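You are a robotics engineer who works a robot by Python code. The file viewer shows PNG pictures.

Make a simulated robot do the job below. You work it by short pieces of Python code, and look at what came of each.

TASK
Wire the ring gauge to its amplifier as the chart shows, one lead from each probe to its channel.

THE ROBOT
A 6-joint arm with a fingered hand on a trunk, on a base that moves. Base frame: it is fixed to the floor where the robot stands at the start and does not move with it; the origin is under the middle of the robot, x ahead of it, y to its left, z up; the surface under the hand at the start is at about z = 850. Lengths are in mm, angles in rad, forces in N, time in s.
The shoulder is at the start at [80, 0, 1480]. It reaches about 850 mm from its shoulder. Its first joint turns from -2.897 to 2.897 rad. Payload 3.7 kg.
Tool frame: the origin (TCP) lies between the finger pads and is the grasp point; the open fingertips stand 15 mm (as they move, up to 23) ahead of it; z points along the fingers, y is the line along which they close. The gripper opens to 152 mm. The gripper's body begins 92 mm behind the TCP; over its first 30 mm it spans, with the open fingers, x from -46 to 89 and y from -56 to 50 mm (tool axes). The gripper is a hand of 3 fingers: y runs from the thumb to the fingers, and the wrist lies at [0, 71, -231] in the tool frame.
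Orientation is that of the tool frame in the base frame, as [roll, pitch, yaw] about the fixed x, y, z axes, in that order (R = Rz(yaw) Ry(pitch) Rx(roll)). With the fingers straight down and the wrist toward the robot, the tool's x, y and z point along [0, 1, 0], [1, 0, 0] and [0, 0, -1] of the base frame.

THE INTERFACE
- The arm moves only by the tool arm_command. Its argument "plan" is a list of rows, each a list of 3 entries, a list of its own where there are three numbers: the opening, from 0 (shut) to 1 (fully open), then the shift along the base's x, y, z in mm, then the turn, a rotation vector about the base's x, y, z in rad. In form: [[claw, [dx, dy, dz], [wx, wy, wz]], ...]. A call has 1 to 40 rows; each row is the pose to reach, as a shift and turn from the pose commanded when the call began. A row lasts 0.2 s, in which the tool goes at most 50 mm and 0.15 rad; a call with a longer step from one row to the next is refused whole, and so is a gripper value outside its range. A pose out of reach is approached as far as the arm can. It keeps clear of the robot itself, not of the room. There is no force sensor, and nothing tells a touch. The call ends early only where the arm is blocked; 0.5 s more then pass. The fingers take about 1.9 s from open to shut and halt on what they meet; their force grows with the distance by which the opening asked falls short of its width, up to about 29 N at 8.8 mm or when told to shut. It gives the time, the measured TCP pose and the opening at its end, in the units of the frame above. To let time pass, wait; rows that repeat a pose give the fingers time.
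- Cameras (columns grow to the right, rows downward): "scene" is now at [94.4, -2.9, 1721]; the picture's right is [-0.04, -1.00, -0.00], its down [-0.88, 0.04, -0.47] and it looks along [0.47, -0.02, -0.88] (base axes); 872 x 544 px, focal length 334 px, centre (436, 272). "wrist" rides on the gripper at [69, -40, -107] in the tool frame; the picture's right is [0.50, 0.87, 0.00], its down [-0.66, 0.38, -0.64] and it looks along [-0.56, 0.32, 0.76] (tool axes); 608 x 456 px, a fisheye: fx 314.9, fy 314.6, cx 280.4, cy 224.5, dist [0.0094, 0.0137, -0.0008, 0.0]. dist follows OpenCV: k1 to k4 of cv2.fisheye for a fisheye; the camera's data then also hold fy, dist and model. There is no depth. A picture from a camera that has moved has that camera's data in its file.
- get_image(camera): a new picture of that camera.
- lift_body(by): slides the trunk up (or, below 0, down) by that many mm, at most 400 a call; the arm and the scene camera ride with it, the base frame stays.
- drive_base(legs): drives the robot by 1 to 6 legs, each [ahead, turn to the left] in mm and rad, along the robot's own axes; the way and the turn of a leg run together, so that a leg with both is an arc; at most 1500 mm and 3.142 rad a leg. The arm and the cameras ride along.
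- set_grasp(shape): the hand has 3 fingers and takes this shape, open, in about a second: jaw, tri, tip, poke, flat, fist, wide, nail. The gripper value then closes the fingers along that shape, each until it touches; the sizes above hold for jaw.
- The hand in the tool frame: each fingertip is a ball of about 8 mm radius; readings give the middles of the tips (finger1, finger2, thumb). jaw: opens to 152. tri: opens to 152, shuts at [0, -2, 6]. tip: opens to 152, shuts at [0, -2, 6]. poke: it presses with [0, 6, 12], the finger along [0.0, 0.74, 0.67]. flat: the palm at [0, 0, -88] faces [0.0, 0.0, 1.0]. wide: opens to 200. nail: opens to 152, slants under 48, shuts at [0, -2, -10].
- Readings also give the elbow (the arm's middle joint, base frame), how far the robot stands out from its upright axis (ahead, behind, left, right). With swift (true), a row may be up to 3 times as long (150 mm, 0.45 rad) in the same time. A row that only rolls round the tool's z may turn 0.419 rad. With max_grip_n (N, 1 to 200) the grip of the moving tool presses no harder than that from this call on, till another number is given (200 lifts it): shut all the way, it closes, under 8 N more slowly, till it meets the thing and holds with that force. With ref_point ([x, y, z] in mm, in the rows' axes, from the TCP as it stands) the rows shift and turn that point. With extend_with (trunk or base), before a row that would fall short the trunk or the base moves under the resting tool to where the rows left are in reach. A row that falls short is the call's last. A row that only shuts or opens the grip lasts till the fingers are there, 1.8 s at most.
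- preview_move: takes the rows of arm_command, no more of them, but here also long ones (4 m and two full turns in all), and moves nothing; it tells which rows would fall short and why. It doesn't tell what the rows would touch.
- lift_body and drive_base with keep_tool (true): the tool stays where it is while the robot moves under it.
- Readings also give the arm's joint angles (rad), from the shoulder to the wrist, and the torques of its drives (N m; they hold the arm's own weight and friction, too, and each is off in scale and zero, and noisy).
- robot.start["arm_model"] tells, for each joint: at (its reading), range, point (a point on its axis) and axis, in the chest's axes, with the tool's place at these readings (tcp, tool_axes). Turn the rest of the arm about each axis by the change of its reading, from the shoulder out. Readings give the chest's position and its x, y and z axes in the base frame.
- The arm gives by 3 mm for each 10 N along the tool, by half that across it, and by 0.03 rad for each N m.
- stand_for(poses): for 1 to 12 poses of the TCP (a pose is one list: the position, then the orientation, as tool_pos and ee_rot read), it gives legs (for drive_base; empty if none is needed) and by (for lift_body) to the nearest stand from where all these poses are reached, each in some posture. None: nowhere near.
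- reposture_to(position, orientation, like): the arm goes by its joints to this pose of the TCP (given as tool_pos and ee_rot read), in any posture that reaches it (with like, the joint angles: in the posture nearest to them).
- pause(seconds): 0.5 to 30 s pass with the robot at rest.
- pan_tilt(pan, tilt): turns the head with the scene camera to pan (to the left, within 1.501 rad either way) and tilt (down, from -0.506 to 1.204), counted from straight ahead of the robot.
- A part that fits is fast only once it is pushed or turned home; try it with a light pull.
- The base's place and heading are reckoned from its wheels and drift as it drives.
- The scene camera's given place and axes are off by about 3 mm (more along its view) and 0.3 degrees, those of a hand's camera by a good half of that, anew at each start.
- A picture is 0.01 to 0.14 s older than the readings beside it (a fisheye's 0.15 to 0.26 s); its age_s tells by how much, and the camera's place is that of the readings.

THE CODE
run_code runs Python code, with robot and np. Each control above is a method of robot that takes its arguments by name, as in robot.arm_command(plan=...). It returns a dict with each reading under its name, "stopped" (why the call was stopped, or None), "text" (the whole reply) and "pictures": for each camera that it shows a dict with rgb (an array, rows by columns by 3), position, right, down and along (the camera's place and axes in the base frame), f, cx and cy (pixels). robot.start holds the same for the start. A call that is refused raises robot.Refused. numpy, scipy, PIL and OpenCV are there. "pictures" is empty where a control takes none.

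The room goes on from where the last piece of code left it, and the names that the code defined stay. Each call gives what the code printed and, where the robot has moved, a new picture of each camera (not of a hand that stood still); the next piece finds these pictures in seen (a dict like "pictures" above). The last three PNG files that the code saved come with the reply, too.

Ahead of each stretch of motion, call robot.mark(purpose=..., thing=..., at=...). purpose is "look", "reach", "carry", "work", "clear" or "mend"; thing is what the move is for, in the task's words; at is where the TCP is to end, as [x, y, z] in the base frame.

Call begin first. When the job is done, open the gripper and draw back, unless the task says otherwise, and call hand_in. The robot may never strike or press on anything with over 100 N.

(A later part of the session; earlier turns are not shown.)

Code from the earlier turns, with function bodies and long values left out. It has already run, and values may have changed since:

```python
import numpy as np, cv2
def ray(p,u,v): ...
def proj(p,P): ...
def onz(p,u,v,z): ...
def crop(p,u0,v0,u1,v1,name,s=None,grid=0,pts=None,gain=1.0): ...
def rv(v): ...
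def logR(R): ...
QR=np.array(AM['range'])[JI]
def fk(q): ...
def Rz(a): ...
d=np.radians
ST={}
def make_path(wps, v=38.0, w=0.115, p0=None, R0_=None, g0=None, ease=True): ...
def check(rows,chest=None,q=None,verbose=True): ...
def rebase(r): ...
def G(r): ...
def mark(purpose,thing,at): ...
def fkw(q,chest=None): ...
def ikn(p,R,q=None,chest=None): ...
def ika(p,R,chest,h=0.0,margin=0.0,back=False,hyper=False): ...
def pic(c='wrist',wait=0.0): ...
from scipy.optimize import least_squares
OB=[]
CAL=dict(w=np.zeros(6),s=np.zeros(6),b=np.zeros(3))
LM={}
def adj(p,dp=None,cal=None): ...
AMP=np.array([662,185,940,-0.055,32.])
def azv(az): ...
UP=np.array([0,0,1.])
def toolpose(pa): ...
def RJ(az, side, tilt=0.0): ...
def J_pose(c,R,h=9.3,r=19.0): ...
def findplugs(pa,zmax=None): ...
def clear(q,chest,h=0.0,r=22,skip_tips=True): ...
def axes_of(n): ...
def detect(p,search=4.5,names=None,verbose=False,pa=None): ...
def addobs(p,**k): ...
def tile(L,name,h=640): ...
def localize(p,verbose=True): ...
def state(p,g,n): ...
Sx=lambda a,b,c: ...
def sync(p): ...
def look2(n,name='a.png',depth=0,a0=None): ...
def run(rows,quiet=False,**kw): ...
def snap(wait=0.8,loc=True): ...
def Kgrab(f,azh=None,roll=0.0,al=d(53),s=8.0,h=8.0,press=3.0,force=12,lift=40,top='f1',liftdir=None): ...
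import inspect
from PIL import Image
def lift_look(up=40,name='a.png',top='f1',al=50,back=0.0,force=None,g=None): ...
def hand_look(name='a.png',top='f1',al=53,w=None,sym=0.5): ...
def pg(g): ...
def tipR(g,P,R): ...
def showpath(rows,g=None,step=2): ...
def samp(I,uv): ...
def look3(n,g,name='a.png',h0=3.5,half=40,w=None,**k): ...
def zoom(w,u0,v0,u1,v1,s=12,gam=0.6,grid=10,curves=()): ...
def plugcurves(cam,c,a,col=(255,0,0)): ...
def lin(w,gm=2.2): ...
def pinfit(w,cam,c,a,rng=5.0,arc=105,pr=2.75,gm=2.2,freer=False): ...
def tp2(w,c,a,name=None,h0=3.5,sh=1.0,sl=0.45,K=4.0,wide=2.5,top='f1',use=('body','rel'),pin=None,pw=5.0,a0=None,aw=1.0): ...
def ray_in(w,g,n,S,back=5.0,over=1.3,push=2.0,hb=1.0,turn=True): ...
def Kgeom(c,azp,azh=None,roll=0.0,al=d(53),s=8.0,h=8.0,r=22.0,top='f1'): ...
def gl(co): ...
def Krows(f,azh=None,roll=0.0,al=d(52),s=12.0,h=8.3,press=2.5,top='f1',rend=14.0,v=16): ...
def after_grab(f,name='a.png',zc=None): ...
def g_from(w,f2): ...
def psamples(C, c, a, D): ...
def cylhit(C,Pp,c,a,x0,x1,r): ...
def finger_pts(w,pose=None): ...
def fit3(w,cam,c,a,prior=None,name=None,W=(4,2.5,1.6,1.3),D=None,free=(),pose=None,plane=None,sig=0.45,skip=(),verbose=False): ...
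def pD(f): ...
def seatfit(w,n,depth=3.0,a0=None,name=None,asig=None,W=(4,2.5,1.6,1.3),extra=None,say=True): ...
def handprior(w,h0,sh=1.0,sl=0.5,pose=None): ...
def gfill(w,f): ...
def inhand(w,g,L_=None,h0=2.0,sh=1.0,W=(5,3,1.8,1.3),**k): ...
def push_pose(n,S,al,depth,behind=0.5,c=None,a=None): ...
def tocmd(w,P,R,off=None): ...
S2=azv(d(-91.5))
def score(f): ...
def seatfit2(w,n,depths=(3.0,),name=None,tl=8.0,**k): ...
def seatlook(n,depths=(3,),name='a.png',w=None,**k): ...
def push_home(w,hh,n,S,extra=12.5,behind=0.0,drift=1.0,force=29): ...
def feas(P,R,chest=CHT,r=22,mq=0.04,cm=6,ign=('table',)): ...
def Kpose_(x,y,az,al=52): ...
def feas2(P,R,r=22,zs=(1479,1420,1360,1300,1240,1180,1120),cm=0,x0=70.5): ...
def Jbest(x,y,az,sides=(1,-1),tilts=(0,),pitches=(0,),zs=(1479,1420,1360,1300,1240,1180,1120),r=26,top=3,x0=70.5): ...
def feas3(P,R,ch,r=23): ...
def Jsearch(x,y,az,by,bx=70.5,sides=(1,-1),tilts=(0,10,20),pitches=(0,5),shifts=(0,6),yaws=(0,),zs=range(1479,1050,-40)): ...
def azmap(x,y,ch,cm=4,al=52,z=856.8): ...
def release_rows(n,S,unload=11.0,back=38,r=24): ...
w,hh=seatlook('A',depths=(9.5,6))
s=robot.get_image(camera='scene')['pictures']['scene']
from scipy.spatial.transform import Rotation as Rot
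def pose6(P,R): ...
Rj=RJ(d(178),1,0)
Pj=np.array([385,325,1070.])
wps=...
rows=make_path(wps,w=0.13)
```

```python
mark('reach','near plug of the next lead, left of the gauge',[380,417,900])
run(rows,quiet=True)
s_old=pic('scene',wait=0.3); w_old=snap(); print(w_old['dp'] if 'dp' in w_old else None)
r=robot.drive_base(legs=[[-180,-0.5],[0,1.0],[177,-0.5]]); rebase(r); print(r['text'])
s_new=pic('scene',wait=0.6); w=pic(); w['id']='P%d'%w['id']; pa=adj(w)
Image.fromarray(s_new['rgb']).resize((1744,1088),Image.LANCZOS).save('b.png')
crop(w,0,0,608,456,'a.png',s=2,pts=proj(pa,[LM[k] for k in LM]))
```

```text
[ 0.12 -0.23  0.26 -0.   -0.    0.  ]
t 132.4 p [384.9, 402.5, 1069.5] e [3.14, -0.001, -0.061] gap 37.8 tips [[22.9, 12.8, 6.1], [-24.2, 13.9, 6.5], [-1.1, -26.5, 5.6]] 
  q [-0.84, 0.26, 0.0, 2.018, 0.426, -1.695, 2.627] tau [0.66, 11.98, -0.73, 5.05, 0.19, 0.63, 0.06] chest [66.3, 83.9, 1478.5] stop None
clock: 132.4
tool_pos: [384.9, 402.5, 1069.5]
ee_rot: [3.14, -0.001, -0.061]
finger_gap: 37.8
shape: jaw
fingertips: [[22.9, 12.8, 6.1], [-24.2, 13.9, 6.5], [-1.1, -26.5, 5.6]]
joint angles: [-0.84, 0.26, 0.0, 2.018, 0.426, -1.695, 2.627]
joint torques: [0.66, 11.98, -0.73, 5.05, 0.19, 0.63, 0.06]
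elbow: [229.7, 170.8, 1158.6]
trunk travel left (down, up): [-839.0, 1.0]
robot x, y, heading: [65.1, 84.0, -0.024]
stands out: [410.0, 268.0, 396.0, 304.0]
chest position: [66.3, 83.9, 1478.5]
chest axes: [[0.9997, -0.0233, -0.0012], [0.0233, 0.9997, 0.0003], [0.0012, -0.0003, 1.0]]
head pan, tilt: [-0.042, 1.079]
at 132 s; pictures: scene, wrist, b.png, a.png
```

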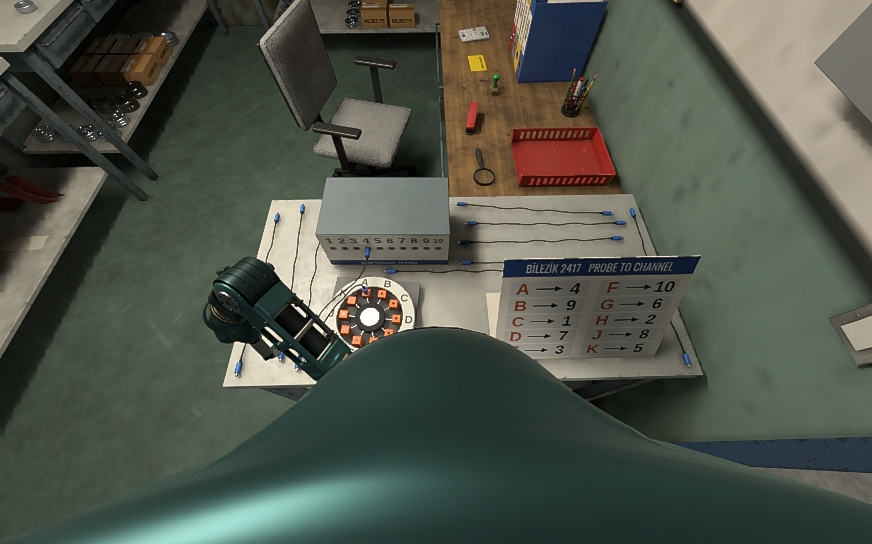

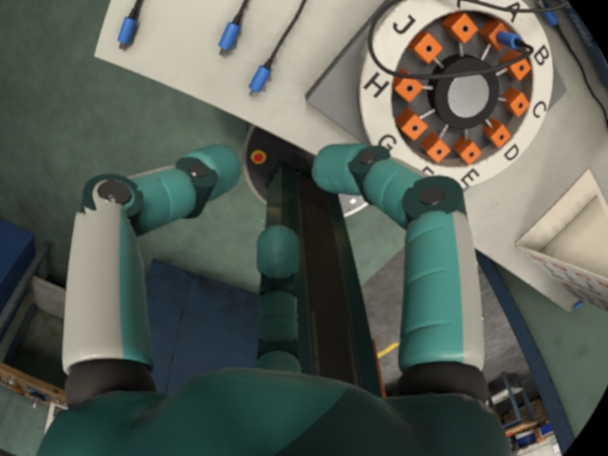

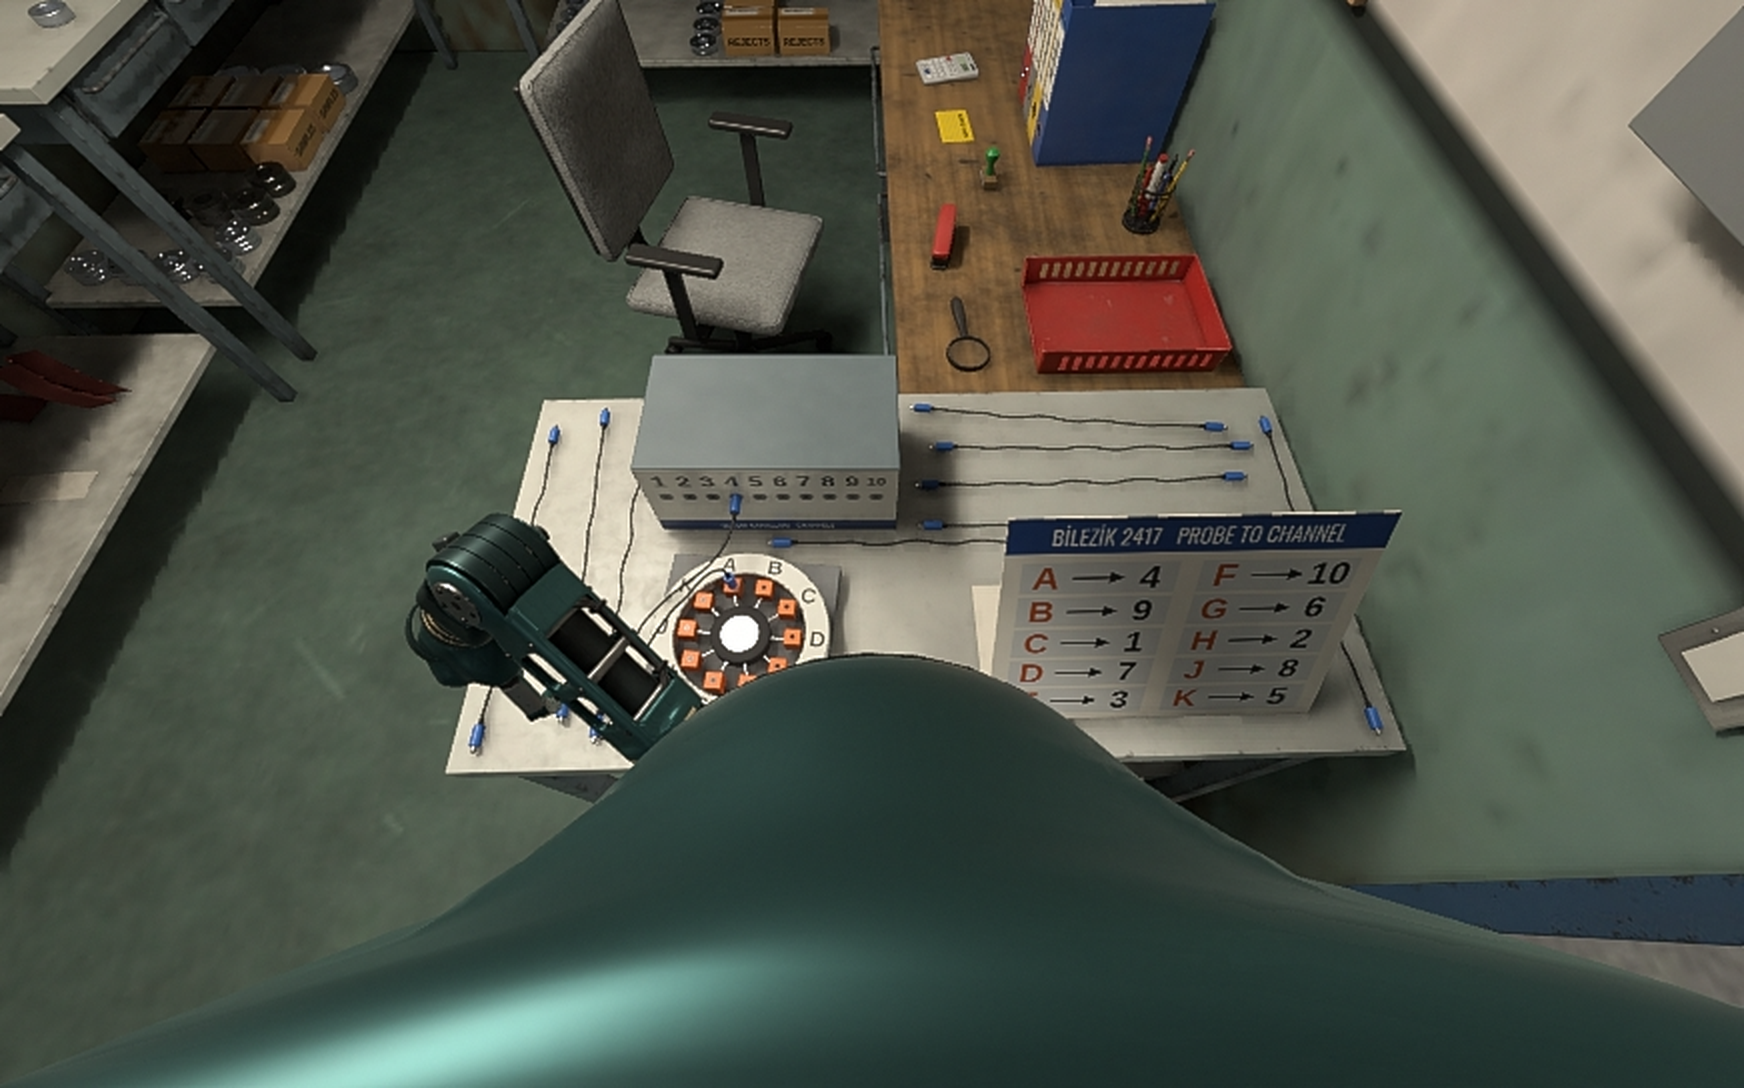

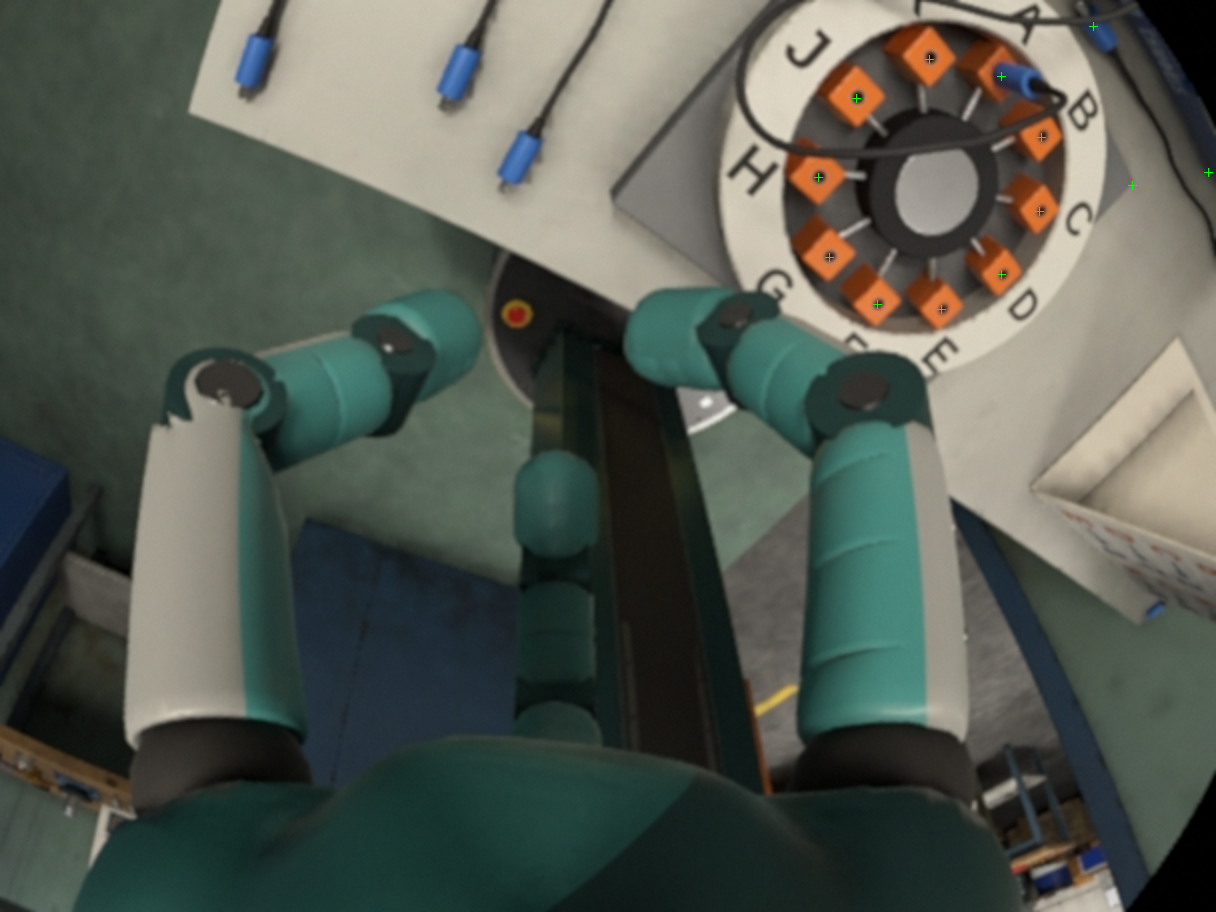

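```python
print(addobs(w)); localize(w)
g_=[o for o in OB if o[0] is w]; Pp=np.array([LM[o[1]] for o in g_]); uv=np.array([o[2:4] for o in g_])
pa0=adj(w,np.zeros(6)); est=np.array([onz(pa0,*u,p_[2]) for u,p_ in zip(uv,Pp)]); print((est-Pp).mean(0),np.round(est-Pp,1)[:,:2].ravel())
A_=[v[0] for v in findplugs(adj(s_old))]; B_=[v[0] for v in findplugs(adj(s_new))]
for b in B_:
    a_=min(A_,key=lambda v:np.linalg.norm(v-b))
    if np.linalg.norm(a_-b)<15: print(b,b-a_)
pa=adj(w); FP_=[]; L_=[]
for c_,ar,uv_ in findplugs(pa):
    if c_[1]>400:
        f=fit3(w,pa,c_,azv(d(180)),prior=lambda c,a:np.array([(c[2]-856.85)/0.05,a[2]/0.002]),pose=toolpose(pa),name=L_); print(f); FP_.append(f)
tile(L_,'a.png')
```

```text
['B', 'C', 'D', 'E', 'F', 'G', 'H', 'J', 'K']
loc ['B', 'C', 'D', 'E', 'F', 'G', 'H', 'J', 'K'] [-0.39 -0.43 -0.75] [ 0.7  0.7 -0.6] res [0.04 0.05 0.1  0.17 0.05 0.02 0.19 0.1  0.43]
[ 0.78 -0.41  0.  ] [ 1.1 -0.5  1.  -0.7  0.7 -0.8  0.5 -0.7  0.5 -0.5  0.6 -0.3  0.7 -0.3  0.8  0.   1.2  0.1]
[ 762.63 -547.99  856.6 ] [ 0.04 -0.99  0.  ]
[707.17 252.03 856.6 ] [-0.29 -8.04  0.  ]
[636.01 182.89 856.6 ] [-0.2   1.32 -0.  ]
[ 327.97 -577.94  856.6 ] [0.67 1.26 0.  ]
[380.21 568.3  856.6 ] [0.31 0.87 0.  ]
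{'c': array([377.3 , 570.03, 856.85]), 'a': array([-1.  ,  0.06,  0.  ]), 'n': 67, 'rms': 0.36, 'az': 176.8065256065168, 'sd': array([0.2, 0.8])}
{'c': array([407.49, 466.59, 856.85]), 'a': array([-1.,  0., -0.]), 'n': 68, 'rms': 0.31, 'az': 179.9444398624445, 'sd': array([0.2, 0.7])}
{'c': array([379.38, 420.23, 856.85]), 'a': array([-1.  ,  0.05,  0.  ]), 'n': 79, 'rms': 0.37, 'az': 177.32263086473765, 'sd': array([0.2, 0.6])}
too few edges 4
{'c': array([-92.77, 752.16, 856.6 ]), 'a': array([-1.,  0.,  0.]), 'n': 0, 'rms': 9, 'D': {'R': 6.85, 'L': 25.7, 'pin': 9.55, 'pr': 2.55, 'rl': 10.0, 'r0': 4.0, 'r1': 2.85}, 'az': np.float64(180.0)}
at 132 s; pictures: a.png
```

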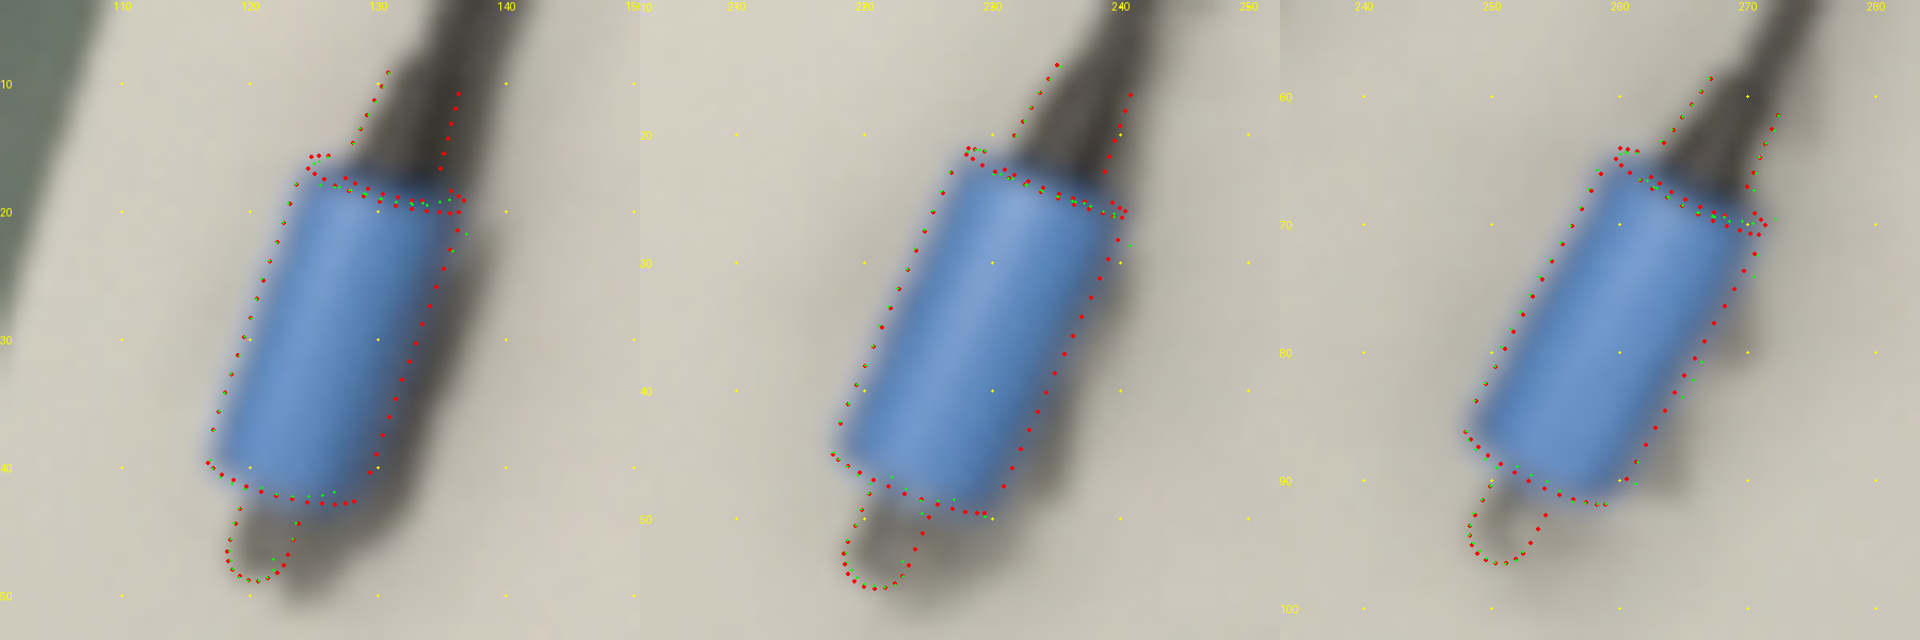

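```python
from scipy.interpolate import splprep,splev
def dense(p,n=200):
    p=np.array(p,float); t,_=splprep(p.T,s=0,k=min(3,len(p)-1)); return np.array(splev(np.linspace(0,1,n),t)).T
def raydist(c1,u1,c2,u2):
    a=np.asarray(c1['position']); b=np.asarray(c2['position']); r1=ray(c1,*u1); r2=ray(c2,*u2); M=np.stack([r1,-r2],1); t=np.linalg.lstsq(M,b-a,rcond=None)[0]
    p1=a+r1*t[0]; p2=b+r2*t[1]; return np.linalg.norm(p1-p2),p1
tile([zoom(s_new,300,245,400,345,s=8,gam=0.9),zoom(s_old,270,245,370,345,s=8,gam=0.9)],'a.png')
Image.fromarray(w_old['rgb']).resize((1216,912),Image.LANCZOS).save('b.png')
pa=adj(w); po=adj(w_old)
print(np.abs(w_old['rgb'].astype(float)-w['rgb']).mean())
tr=dense([(1035,90),(1062,98),(1000,137),(900,150),(810,152),(760,130),(740,80),(770,10)],15)/2
for u in tr: print(np.round(u),[np.round(proj(po,onz(pa,*u,z))*2) for z in (950,1000,1040)],np.round(onz(pa,*u,1000)))
```

```text
18.493825023084025
[517.  45.] [array([914., -27.]), array([873., -64.]), array([ 813., -114.])] [ 521.  301. 1000.]
[531.  50.] [array([951., -14.]), array([913., -51.]), array([ 857., -101.])] [ 526.  290. 1000.]
[520.  60.] [array([925.,   7.]), array([886., -30.]), array([829., -79.])] [ 516.  293. 1000.]
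[500.  69.] [array([874.,  26.]), array([832., -10.]), array([771., -57.])] [ 500.  302. 1000.]
[481.  73.] [array([827.,  35.]), array([783.,   0.]), array([719., -45.])] [ 489.  312. 1000.]
[465.  74.] [array([787.,  38.]), array([740.,   4.]), array([674., -40.])] [ 481.  321. 1000.]
[449.  75.] [array([748.,  40.]), array([699.,   6.]), array([631., -36.])] [ 474.  330. 1000.]
[432.  76.] [array([707.,  44.]), array([657.,  11.]), array([588., -29.])] [ 467.  339. 1000.]
[415.  77.] [array([666.,  46.]), array([614.,  15.]), array([544., -24.])] [ 460.  349. 1000.]
[398.  74.] [array([624.,  42.]), array([571.,  12.]), array([500., -25.])] [ 455.  359. 1000.]
[382.  67.] [array([586.,  28.]), array([533.,  -1.]), array([462., -36.])] [ 454.  369. 1000.]
[373.  53.] [array([562.,  -0.]), array([508., -28.]), array([436., -62.])] [ 458.  379. 1000.]
[370.  36.] [array([553., -37.]), array([498., -64.]), array([426., -97.])] [ 466.  385. 1000.]
[374.  18.] [array([560., -74.]), array([ 504., -101.]), array([ 431., -134.])] [ 475.  389. 1000.]
[385.   5.] [array([ 583., -103.]), array([ 527., -131.]), array([ 453., -164.])] [ 485.  388. 1000.]
at 132 s; pictures: a.png, b.png
```

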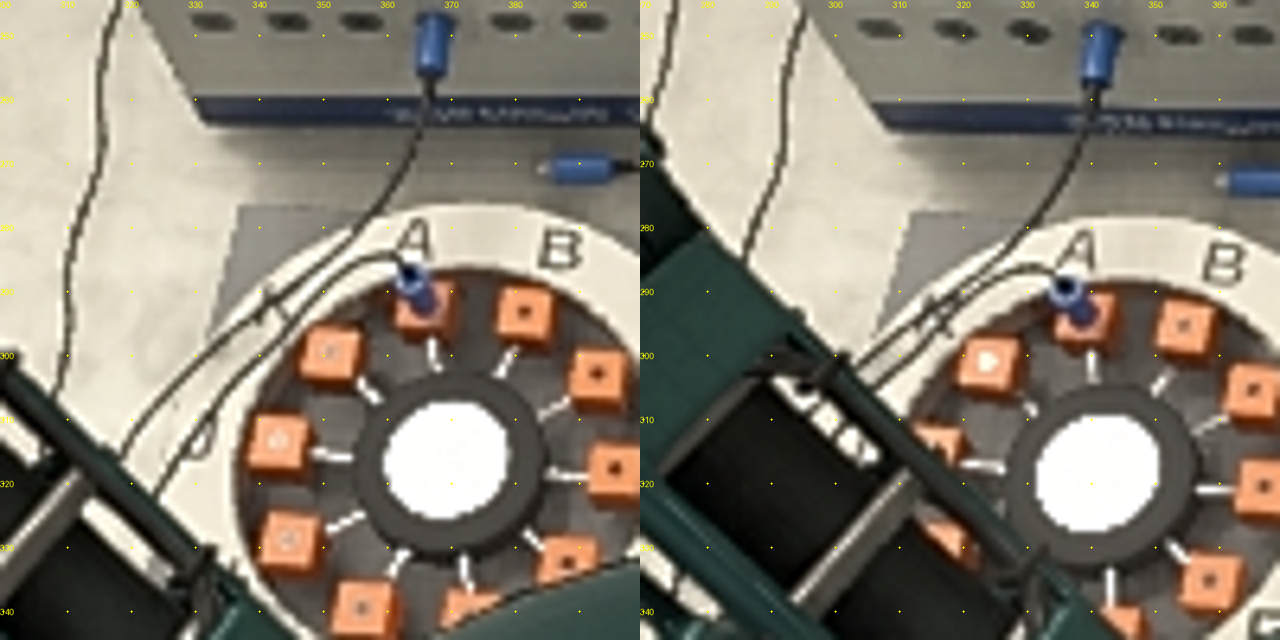

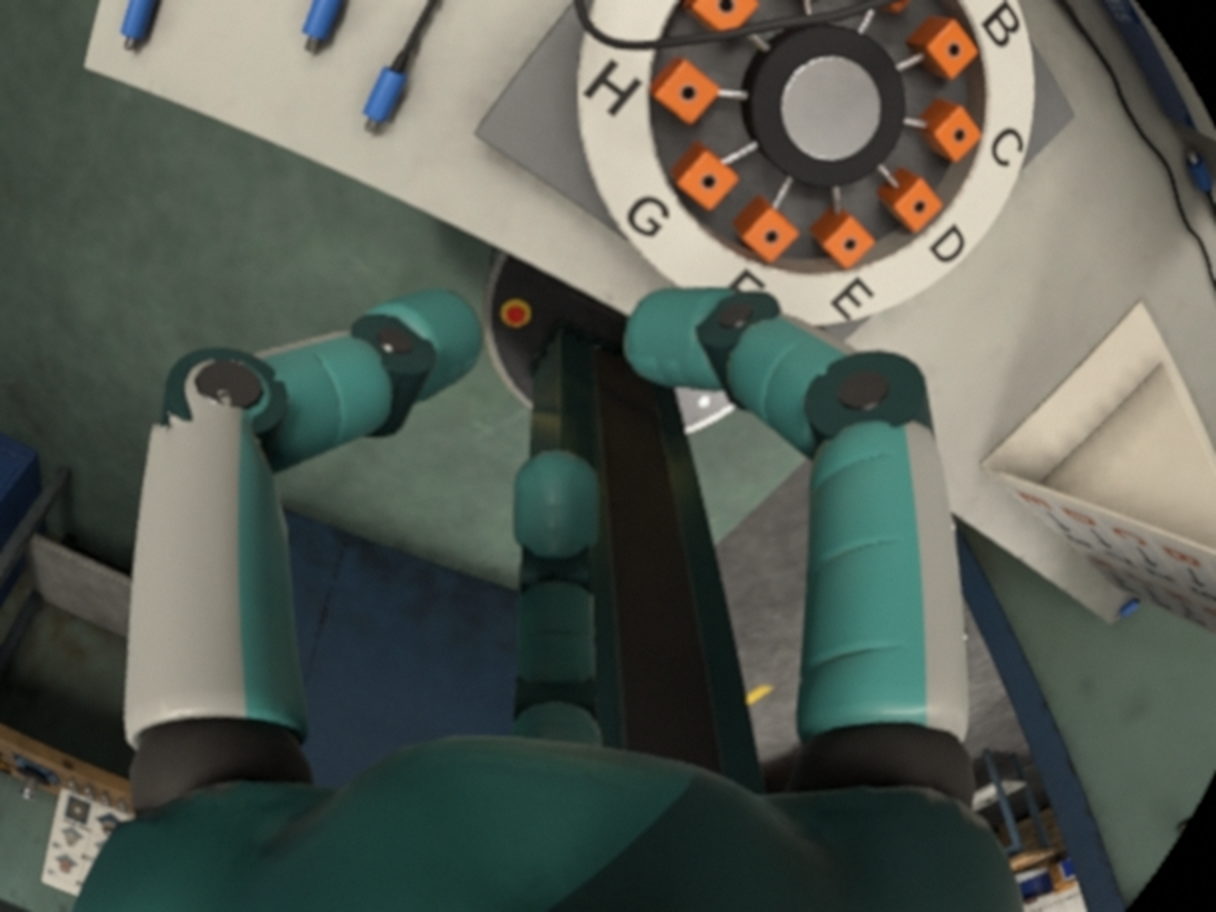

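```python
L1n,L2n,L3n=FP_[:3]
def sols(P,R,ch=None,r=22):
    ch=ST['chest'] if ch is None else ch; o=[]
    for q in ika(P,R,ch,ST['h'],margin=0.02):
        if abs(q[3])>2.3 or q[2]<0.2: continue
        c_=clear(q,ch,ST['h'],r=r); m=min((v[0],k,v[1]) for k,v in c_.items() if not(k=='table' and v[1]>16 and v[0]>-3)); o.append((q,m))
    return o
for sd in (1,-1):
    print('side',sd,'pick',sols(J_pose(L3n['c'],RJ(d(177.3),sd,0)),RJ(d(177.3),sd,0)))
    for xy in ((430,10),(470,-10)):
        for az in (-110,-90,-70,-50,-30):
            for tl in (0,-12,12):
                R=RJ(d(az),sd,d(tl)); o=sols(J_pose([*xy,856.8],R),R)
                if o: print('  ',xy,az,tl,o); break
```

```text
side 1 pick [(array([-0.88,  0.16,  1.34,  0.5 , -0.99,  2.3 ]), (27, 'gauge', 18))]
   (430, 10) -50 -12 [(array([ 0.16,  0.03,  1.56, -0.39, -1.89, -0.95]), (33, 'chart', 32))]
   (430, 10) -30 0 [(array([-0.  ,  0.08,  1.45, -0.63, -1.85, -1.15]), (40, 'chart', 24))]
   (470, -10) -90 12 [(array([ 0.18,  0.72,  0.29, -0.17, -1.91, -0.18]), (45, 'chart', 32))]
   (470, -10) -70 -12 [(array([ 0.21,  0.18,  1.37, -0.28, -1.95, -0.64]), (20, 'chart', 32))]
   (470, -10) -50 0 [(array([ 0.09,  0.28,  1.18, -0.52, -1.93, -0.88]), (36, 'chart', 32))]
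   (470, -10) -30 0 [(array([ 0.05,  0.21,  1.28, -0.63, -1.79, -1.17]), (37, 'chart', 32))]
side -1 pick []
   (430, 10) -110 0 [(array([ 0.19, -0.23,  1.77, -0.11, -0.85, -2.96]), (-2, 'chart', 34))]
   (430, 10) -90 0 [(array([ 0.31, -0.22,  1.76,  0.27, -0.89,  2.71]), (18, 'chart', 35))]
   (430, 10) -70 0 [(array([ 0.41, -0.18,  1.73,  0.54, -1.08,  2.22]), (32, 'chart', 19))]
   (430, 10) -50 0 [(array([ 0.47, -0.12,  1.67,  0.66, -1.31,  1.86]), (40, 'chart', 20))]
   (430, 10) -30 0 [(array([ 0.49, -0.04,  1.59,  0.7 , -1.55,  1.57]), (37, 'chart', 16))]
   (470, -10) -110 -12 [(array([ 0.21, -0.23,  1.7 , -0.16, -0.58, -2.93]), (-2, 'chart', 35))]
   (470, -10) -90 0 [(array([ 0.33, -0.09,  1.64,  0.29, -0.91,  2.68]), (29, 'chart', 33))]
   (470, -10) -70 0 [(array([ 0.41, -0.05,  1.6 ,  0.54, -1.08,  2.21]), (24, 'chart', 16))]
   (470, -10) -50 0 [(array([ 0.46,  0.02,  1.53,  0.66, -1.3 ,  1.86]), (14, 'chart', 16))]
   (470, -10) -30 0 [(array([ 0.48,  0.09,  1.44,  0.7 , -1.52,  1.56]), (-2, 'chart', 15))]
at 132 s; pictures: none, as the robot has not moved
```

```python
def Jw(c,az,tl=0.0,sd=1,g=15.0):
    R=RJ(d(az),sd,d(tl)); P=J_pose([c[0],c[1],856.85],R); P[2]+=c[2]-856.85; return (P,R,G(g))
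def Jpick_rows(f,tl=0.0,sd=1,r=25,sh=0.0,pt=0.0,h=9.3,via=()):
    az=d(f['az']); R=rv(-np.cross(UP,azv(az))*d(pt))@RJ(az,sd,d(tl)); P=J_pose(f['c']-azv(az)*sh,R,h=h)
    rows=make_path(list(via)+[(P-R[:,2]*32,R,G(r)),(P-R[:,2]*8,R,G(r))])
    return rows+[(P-R[:,2]*1.5,R,G(r-1)),(P,R,G(20)),(P,R,G(15))]
sync(w)
rows=Jpick_rows(L3n); check(rows)
p0_=rows[-1]
wps=[Jw((368,421,885),177.3),Jw((250,430,960),178),Jw((105,440,1015),180),Jw((215,385,1060),205),Jw((350,280,1075),250,-8),Jw((398,130,1000),292,-8),Jw((420,45,892),312,-5),Jw((440,22,858),315,-5)]
rows2=make_path(wps,p0=p0_[0],R0_=p0_[1],g0=G(15),v=42,w=0.13); check(rows2,q=ikn(p0_[0],p0_[1]))
q=ikn(p0_[0],p0_[1])
for i,r_ in enumerate(rows2):
    try: q=ikn(r_[0],r_[1],q); print(i,np.round(r_[0]),q)
    except AssertionError: print(i,np.round(r_[0]),'no IK')
```

```text
rows 10 q end [-0.88  0.16  1.34  0.5  -0.99  2.3 ] min q5 -1.64 min q3 1.34 {'amp': (217, 34, 4), 'chart': (304, 6, 2), 'gauge': (26, 18, 7), 'wall': (639, 0, 0), 'table': (44, 24, 8), 'ring': (42, 19, 7), 'plugs': (169, 19, 6)}
row 6 no IK near [-1.39 -0.02  2.02  0.12 -1.32  2.97] [159.59 431.8  997.94]
0 [373. 416. 884.] [-0.89  0.14  1.44  0.47 -1.05  2.36]
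1 [352. 418. 912.] [-0.94  0.1   1.6   0.42 -1.13  2.47]
2 [320. 420. 934.] [-1.03  0.06  1.74  0.36 -1.19  2.59]
3 [284. 423. 952.] [-1.13  0.02  1.85  0.28 -1.23  2.71]
4 [248. 426. 969.] [-1.25 -0.    1.95  0.21 -1.28  2.84]
5 [207. 429. 984.] [-1.39 -0.02  2.02  0.12 -1.32  2.97]
6 [160. 432. 998.] no IK
7 [ 121.  434. 1011.] no IK
8 [ 105.  435. 1023.] no IK
9 [ 120.  429. 1037.] no IK
10 [ 155.  412. 1052.] [-1.5   0.02  2.26  0.21 -1.61  2.89]
11 [ 195.  393. 1063.] [-1.3   0.02  2.31  0.4  -1.73  2.69]
12 [ 224.  376. 1070.] [-1.16  0.04  2.33  0.55 -1.85  2.53]
13 [ 249.  362. 1074.] [-1.05  0.07  2.32  0.65 -1.96  2.39]
14 [ 273.  348. 1078.] no IK
15 [ 295.  334. 1081.] no IK
16 [ 316.  319. 1083.] no IK
17 [ 334.  304. 1085.] no IK
18 [ 348.  287. 1086.] no IK
19 [ 359.  268. 1085.] no IK
20 [ 369.  246. 1079.] no IK
21 [ 377.  222. 1069.] no IK
22 [ 384.  197. 1056.] no IK
23 [ 391.  171. 1040.] no IK
24 [ 397.  146. 1022.] no IK
25 [ 404.  123. 1003.] no IK
26 [409.  99. 976.] no IK
27 [414.  75. 943.] no IK
28 [421.  53. 910.] no IK
29 [434.  33. 881.] no IK
30 [443.  25. 868.] [ 0.04  0.11  1.45 -0.48 -1.94 -0.94]
at 132 s; pictures: none, as the robot has not moved
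```

```python
from scipy.interpolate import PchipInterpolator
def fkq(q,ch=None):
    ch=ST['chest'] if ch is None else ch; t,R=fk(np.asarray(q,float))[:2]; Rb=Rz(ST['h']); return ch+Rb@t,Rb@R
print(fkq(ST['q']),fkw(ST['q']),ST['p'])
def qpos(P,wr,q0=None,ch=None):
    q0=ST['q'] if q0 is None else q0; P=np.asarray(P,float); ch=ST['chest'] if ch is None else ch
    x0=np.array([-np.arctan2(P[1]-ch[1],P[0]-ch[0]-80),0.2,1.5])
    s_=least_squares(lambda x:fkq(np.r_[x,wr],ch)[0]-P,x0,bounds=(QR[:3,0]+[0,0,0.2],QR[:3,1]-0.03)); assert s_.cost<2,('unreachable',P,s_.fun); return np.r_[s_.x,wr]
def qpath(wps,q0=None,g0=None,v=42.0,w=0.13,ch=None,ein=(0.45,0.8),eout=(0.35,0.7),dq=0.17):
    # wps: (q,g) or (P,R,g); smooth path in joint space
    q=ikn(ST['cp'],ST['cR']) if q0 is None else q0; Qs=[np.array(q)]; Gs=[ST['cg'] if g0 is None else g0]
    for w_ in wps:
        if len(w_)==3: q=ikn(w_[0],w_[1],q,ch)
        else: q=np.asarray(w_[0],float)
        Qs.append(np.array(q)); Gs.append(w_[-1])
    def cost(a,b,qa,qb): return max(np.linalg.norm(a[0]-b[0])/v,np.linalg.norm(logR(a[1]@b[1].T))/w,np.abs(qa-qb).max()/dq)
    T=[0.]
    for a,b in zip(Qs,Qs[1:]):
        qq=[a+(b-a)*t for t in np.linspace(0,1,7)]; F=[fkq(x,ch) for x in qq]; T.append(T[-1]+max(1e-3,sum(cost(F[i],F[i+1],qq[i],qq[i+1]) for i in range(6))))
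    f=PchipInterpolator(T,np.array(Qs)); ts=np.linspace(0,T[-1],int(T[-1]*8)+10); qq=f(ts); F=[fkq(x,ch) for x in qq]
    s_=np.r_[0,np.cumsum([cost(F[i],F[i+1],qq[i],qq[i+1]) for i in range(len(ts)-1)])]
    nm=max(0,int(np.ceil(s_[-1]-sum(ein)-sum(eout)))); st=np.r_[ein,np.ones(nm),eout[::-1]]; cs=np.cumsum(st)/st.sum()*s_[-1]
    tt=np.interp(cs,s_,ts); return [(*fkq(f(t),ch),float(np.interp(t,T,Gs))) for t in tt]
def showq(rows,q=None,a=None,step=2,ch=None):
    q=ikn(ST['cp'],ST['cR']) if q is None else q
    for i,r_ in enumerate(rows):
        q=ikn(r_[0],r_[1],q,ch)
        if i%step==0 or i==len(rows)-1:
            a_=r_[1]@a if a is not None else None
            print(i,np.round(r_[0]),q,'z',np.round(r_[1][:,2],1),'' if a is None else 'az %d el %d'%(np.degrees(np.arctan2(a_[1],a_[0])),np.degrees(np.arcsin(np.clip(a_[2],-1,1)))))
qp=ikn(p0_[0],p0_[1]); aJ=p0_[1].T@azv(d(177.3)); print(aJ)
g15=G(15)
wps=[Jw((368,421,885),177.3),(qpos((250,435,950),[0.3,-1.15,2.4]),g15),(qpos((105,445,1010),[0.15,-1.2,2.4]),g15),(qpos((260,390,1075),[0.1,-1.5,1.5]),g15),(qpos((400,240,1075),[-0.1,-1.7,0.4]),g15),(qpos((415,90,965),[-0.35,-1.85,-0.6]),g15),Jw((428,36,882),314,-8),Jw((440,22,857.5),315,-6)]
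rows2=qpath(wps,q0=qp,g0=g15); check(rows2,q=qp); showq(rows2,qp,aJ)
```

```text
(array([ 385.96,  402.17, 1070.48]), array([[ 1.  , -0.06,  0.  ],
       [-0.06, -1.  , -0.  ],
       [ 0.  ,  0.  , -1.  ]])) (array([ 385.96,  402.17, 1070.48]), array([[ 1.  , -0.06,  0.  ],
       [-0.06, -1.  , -0.  ],
       [ 0.  ,  0.  , -1.  ]])) [ 384.9  402.5 1069.5]
[-1. -0.  0.]
Traceback (most recent call last):
  File "code127", line 34, in <module>
    rows2=qpath(wps,q0=qp,g0=g15); check(rows2,q=qp); showq(rows2,qp,aJ)
  File "code127", line 13, in qpath
    if len(w_)==3: q=ikn(w_[0],w_[1],q,ch)
                     ~~~^^^^^^^^^^^^^^^^^^
AssertionError: ('no IK', array([430.6 ,  38.52, 893.04]))
at 132 s; pictures: none, as the robot has not moved
```

```python
for xy in ((440,22),(460,10),(480,0)):
    for az in (315,325,335):
        for tl in (-18,-10,0):
            o=sols(*Jw((*xy,857),az,tl)[:2]); o2=sols(*Jw((xy[0]-8,xy[1]+8,878),az,tl)[:2])
            if o and o2: print(xy,az,tl,o[0],o2[0][0][4])
```

```text
(440, 22) 315 -18 (array([ 0.18,  0.  ,  1.6 , -0.33, -1.81, -1.04]), (35, 'chart', 32)) -1.8978526282848058
(440, 22) 315 -10 (array([ 0.09,  0.07,  1.52, -0.43, -1.9 , -0.97]), (46, 'chart', 32)) -1.9830987929903534
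(440, 22) 325 -18 (array([ 0.18,  0.  ,  1.6 , -0.36, -1.75, -1.21]), (31, 'chart', 32)) -1.8385654016762822
(440, 22) 325 -10 (array([ 0.08,  0.05,  1.53, -0.47, -1.83, -1.13]), (44, 'chart', 32)) -1.9134064985852464
(440, 22) 335 -18 (array([ 0.18,  0.  ,  1.6 , -0.38, -1.69, -1.37]), (28, 'chart', 32)) -1.7754926005757576
(440, 22) 335 -10 (array([ 0.07,  0.04,  1.55, -0.5 , -1.75, -1.28]), (43, 'chart', 32)) -1.8372018574840807
(440, 22) 335 0 (array([-0.05,  0.09,  1.44, -0.64, -1.83, -1.18]), (53, 'chart', 24)) -1.912825917255445
(460, 10) 315 -18 (array([ 0.21,  0.07,  1.53, -0.33, -1.79, -1.06]), (23, 'chart', 32)) -1.8809311728623623
(460, 10) 315 -10 (array([ 0.12,  0.13,  1.43, -0.43, -1.87, -0.99]), (35, 'chart', 32)) -1.957889798857702
(460, 10) 325 -18 (array([ 0.21,  0.07,  1.53, -0.36, -1.73, -1.22]), (19, 'chart', 32)) -1.8210008138661697
(460, 10) 325 -10 (array([ 0.11,  0.12,  1.45, -0.47, -1.8 , -1.15]), (34, 'chart', 32)) -1.8879060734991953
(460, 10) 325 0 (array([ 0.01,  0.19,  1.31, -0.6 , -1.87, -1.06]), (51, 'chart', 24)) -1.96103114572769
(460, 10) 335 -18 (array([ 0.21,  0.07,  1.52, -0.38, -1.67, -1.39]), (17, 'chart', 32)) -1.7575227663689021
(460, 10) 335 -10 (array([ 0.1 ,  0.1 ,  1.47, -0.5 , -1.72, -1.3 ]), (33, 'chart', 32)) -1.8117289954053484
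(460, 10) 335 0 (array([-0.01,  0.15,  1.36, -0.64, -1.79, -1.2 ]), (51, 'chart', 24)) -1.8778913806492086
(480, 0) 315 -18 (array([ 0.22,  0.14,  1.44, -0.33, -1.77, -1.07]), (15, 'chart', 33)) -1.8619385542242066
(480, 0) 315 -10 (array([ 0.14,  0.2 ,  1.34, -0.43, -1.84, -1.  ]), (30, 'chart', 32)) -1.9315548775875244
(480, 0) 325 -18 (array([ 0.22,  0.14,  1.44, -0.36, -1.71, -1.23]), (11, 'chart', 33)) -1.8016693476698549
(480, 0) 325 -10 (array([ 0.13,  0.18,  1.36, -0.48, -1.77, -1.16]), (29, 'chart', 32)) -1.8619495383157623
(480, 0) 325 0 (array([ 0.03,  0.26,  1.21, -0.6 , -1.83, -1.07]), (49, 'chart', 32)) -1.9263938118395763
(480, 0) 335 -18 (array([ 0.22,  0.14,  1.44, -0.38, -1.65, -1.4 ]), (9, 'chart', 33)) -1.7379725106850028
(480, 0) 335 -10 (array([ 0.13,  0.16,  1.39, -0.5 , -1.7 , -1.31]), (28, 'chart', 32)) -1.7863426502962507
(480, 0) 335 0 (array([ 0.01,  0.22,  1.27, -0.65, -1.76, -1.21]), (49, 'chart', 32)) -1.844493769690526
at 132 s; pictures: none, as the robot has not moved
```

```python
mark('reach','near plug of the second lead',rows[-1][0])
run(rows,max_grip_n=10)
w=snap(); zoom(w,190,110,370,290,s=5,gam=0.8).save('a.png')
wps=[Jw((368,421,885),177.3),(qpos((250,435,950),[0.3,-1.15,2.4]),g15),(qpos((105,445,1010),[0.15,-1.2,2.4]),g15),(qpos((260,390,1075),[0.1,-1.5,1.5]),g15),(qpos((400,240,1075),[-0.1,-1.7,0.4]),g15),(qpos((412,90,965),[-0.3,-1.85,-0.6]),g15),Jw((432,31,878),319,-14),Jw((445,18,855.8),320,-12)]
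rows2=qpath(wps); check(rows2); showq(rows2,None,aJ)
```

```text
t 135.8 p [378.9, 417.7, 866.3] e [-3.141, 0.002, -0.049] gap 20.1 tips [[9.7, 6.1, 2.7], [-9.1, 5.2, 2.7], [0.0, -18.9, 6.2]] 
  q [-0.874, 0.169, 0.0, 1.337, 0.501, -0.986, 2.304] tau [0.6, 11.28, -0.63, 5.71, 0.22, 0.53, 0.06] chest [65.0, 83.7, 1479.0] stop None
  err [-0.27  1.97  1.  ] [ 0.  0. -0.]
rows 33 q end [ 0.12  0.06  1.52 -0.43 -1.83 -1.07] min q5 -1.92 min q3 1.41 {'amp': (144, 29, 32), 'chart': (38, 32, 32), 'gauge': (31, 18, 0), 'wall': (551, 6, 18), 'table': (35, 24, 32), 'ring': (50, 19, 0), 'plugs': (162, 17, 24)}
0 [373. 416. 880.] [-0.89  0.15  1.41  0.48 -1.04  2.36] z [-0. -0. -1.] az 176 el 0
2 [329. 425. 921.] [-1.03  0.05  1.69  0.38 -1.12  2.4 ] z [ 0.1  0.  -1. ] az -175 el -5
4 [253. 434. 949.] [-1.28 -0.05  1.89  0.3  -1.15  2.4 ] z [ 0.2  0.1 -1. ] az -161 el -11
6 [178. 449. 977.] [-1.53 -0.08  2.01  0.23 -1.17  2.4 ] z [ 0.2  0.2 -1. ] az -148 el -17
8 [ 105.  445. 1010.] [-1.78 -0.12  2.14  0.15 -1.2   2.4 ] z [ 0.2  0.3 -0.9] az -135 el -23
10 [ 163.  427. 1043.] [-1.69 -0.19  2.29  0.13 -1.32  2.12] z [ 0.4  0.4 -0.8] az -125 el -33
12 [ 215.  410. 1063.] [-1.58 -0.23  2.38  0.12 -1.42  1.81] z [ 0.5  0.4 -0.7] az -109 el -38
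14 [ 262.  389. 1075.] [-1.45 -0.28  2.43  0.1  -1.5   1.49] z [ 0.6  0.4 -0.6] az -92 el -37
16 [ 315.  351. 1079.] [-1.27 -0.34  2.46  0.05 -1.57  1.15] z [ 0.7  0.4 -0.5] az -80 el -29
18 [ 361.  301. 1079.] [-1.05 -0.4   2.48 -0.02 -1.63  0.81] z [ 0.8  0.4 -0.5] az -74 el -17
20 [ 394.  250. 1076.] [-0.83 -0.43  2.49 -0.09 -1.69  0.47] z [ 0.8  0.3 -0.5] az -71 el -5
22 [ 417.  202. 1062.] [-0.6  -0.42  2.47 -0.15 -1.74  0.13] z [ 0.8  0.3 -0.5] az -68 el 5
24 [ 426.  148. 1024.] [-0.37 -0.39  2.38 -0.22 -1.79 -0.21] z [ 0.7  0.2 -0.6] az -63 el 13
26 [416.  98. 974.] [-0.16 -0.34  2.24 -0.29 -1.84 -0.54] z [ 0.6  0.1 -0.8] az -55 el 15
28 [415.  65. 929.] [-0.   -0.21  2.02 -0.34 -1.89 -0.86] z [ 0.4  0.2 -0.9] az -46 el 9
30 [434.  34. 893.] [ 0.1  -0.    1.69 -0.4  -1.92 -1.08] z [ 0.2  0.2 -1. ] az -40 el 0
32 [447.  20. 868.] [ 0.12  0.06  1.52 -0.43 -1.83 -1.07] z [ 0.1  0.2 -1. ] az -40 el 0
at 136 s; pictures: scene, wrist, a.png
```

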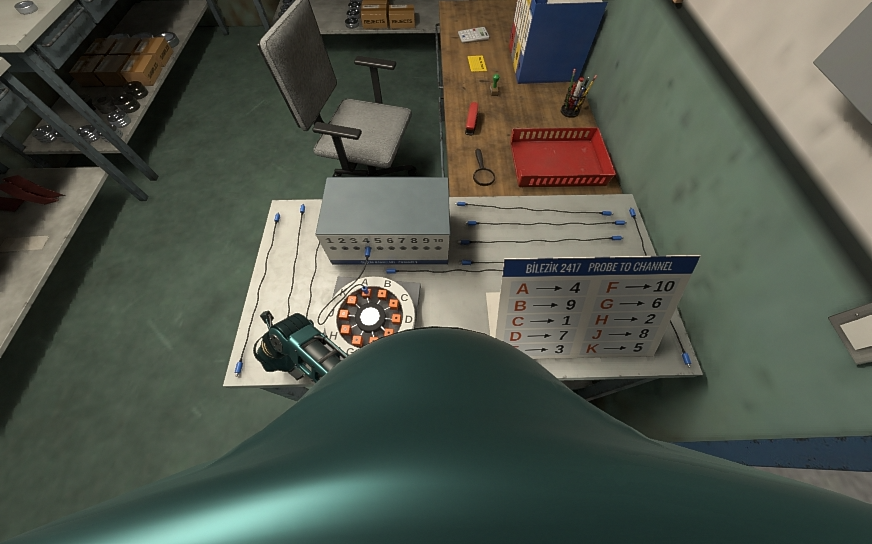

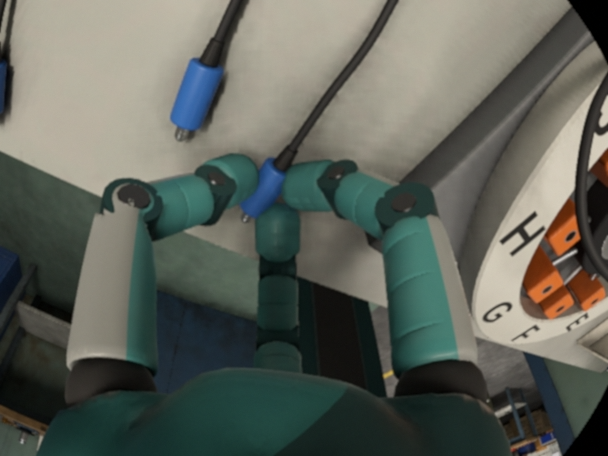

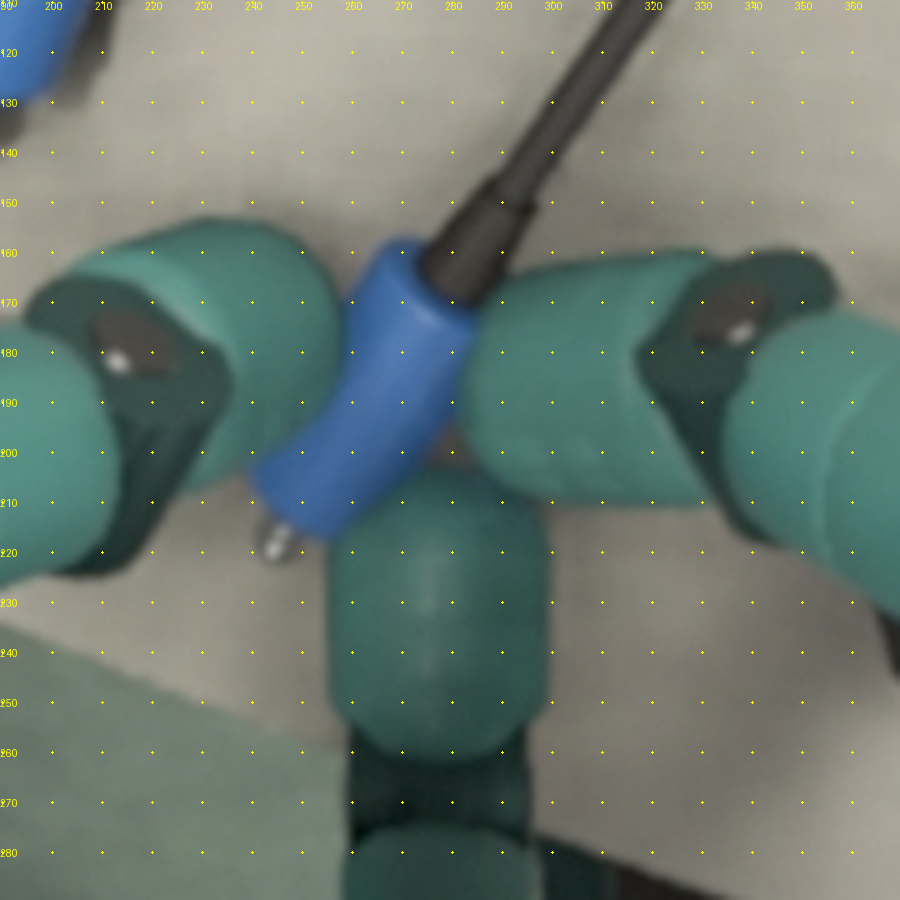

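```python
Pa,Ra=ST['cp'].copy(),ST['cR'].copy()
run([(Pa-UP*2,Ra,g15),(Pa-UP*3.2,Ra,g15)],max_grip_n=3,quiet=True)
run([(Pa-UP*3.2,Ra,g15)],max_grip_n=6)
w=snap(); tp,tR=toolpose(adj(w)); print(w['tips']@tR.T+tp); L_=[]
f=fit3(w,adj(w),L3n['c']+np.array([0,2,0]),L3n['a'],prior=lambda c,a:np.array([(c[2]-856.85)/0.05,a[2]/0.002]),pose=(tp,tR),name=L_); print(f); tile(L_,'a.png')
```

```text
t 137.1 p [379.1, 417.5, 865.9] e [-3.137, 0.0, -0.051] gap 20.2 tips [[9.3, 5.9, 2.9], [-10.0, 5.3, 3.1], [0.0, -18.9, 6.2]] 
  q [-0.871, 0.169, 0.0, 1.333, 0.506, -0.981, 2.299] tau [0.67, 9.06, -0.62, 3.9, -0.21, 0.38, 0.0] chest [63.0, 83.7, 1478.8] stop None
  err [-0.07  1.77  3.8 ] [ 0. -0. -0.]
[[388.13 410.89 863.13]
 [368.88 412.45 862.94]
 [380.07 436.13 859.93]]
{'c': array([378.85, 423.98, 856.85]), 'a': array([-1.  ,  0.06,  0.  ]), 'n': 45, 'rms': 0.54, 'az': 176.57951622145092, 'sd': array([0.2, 0.3])}
at 137 s; pictures: scene, wrist, a.png
```

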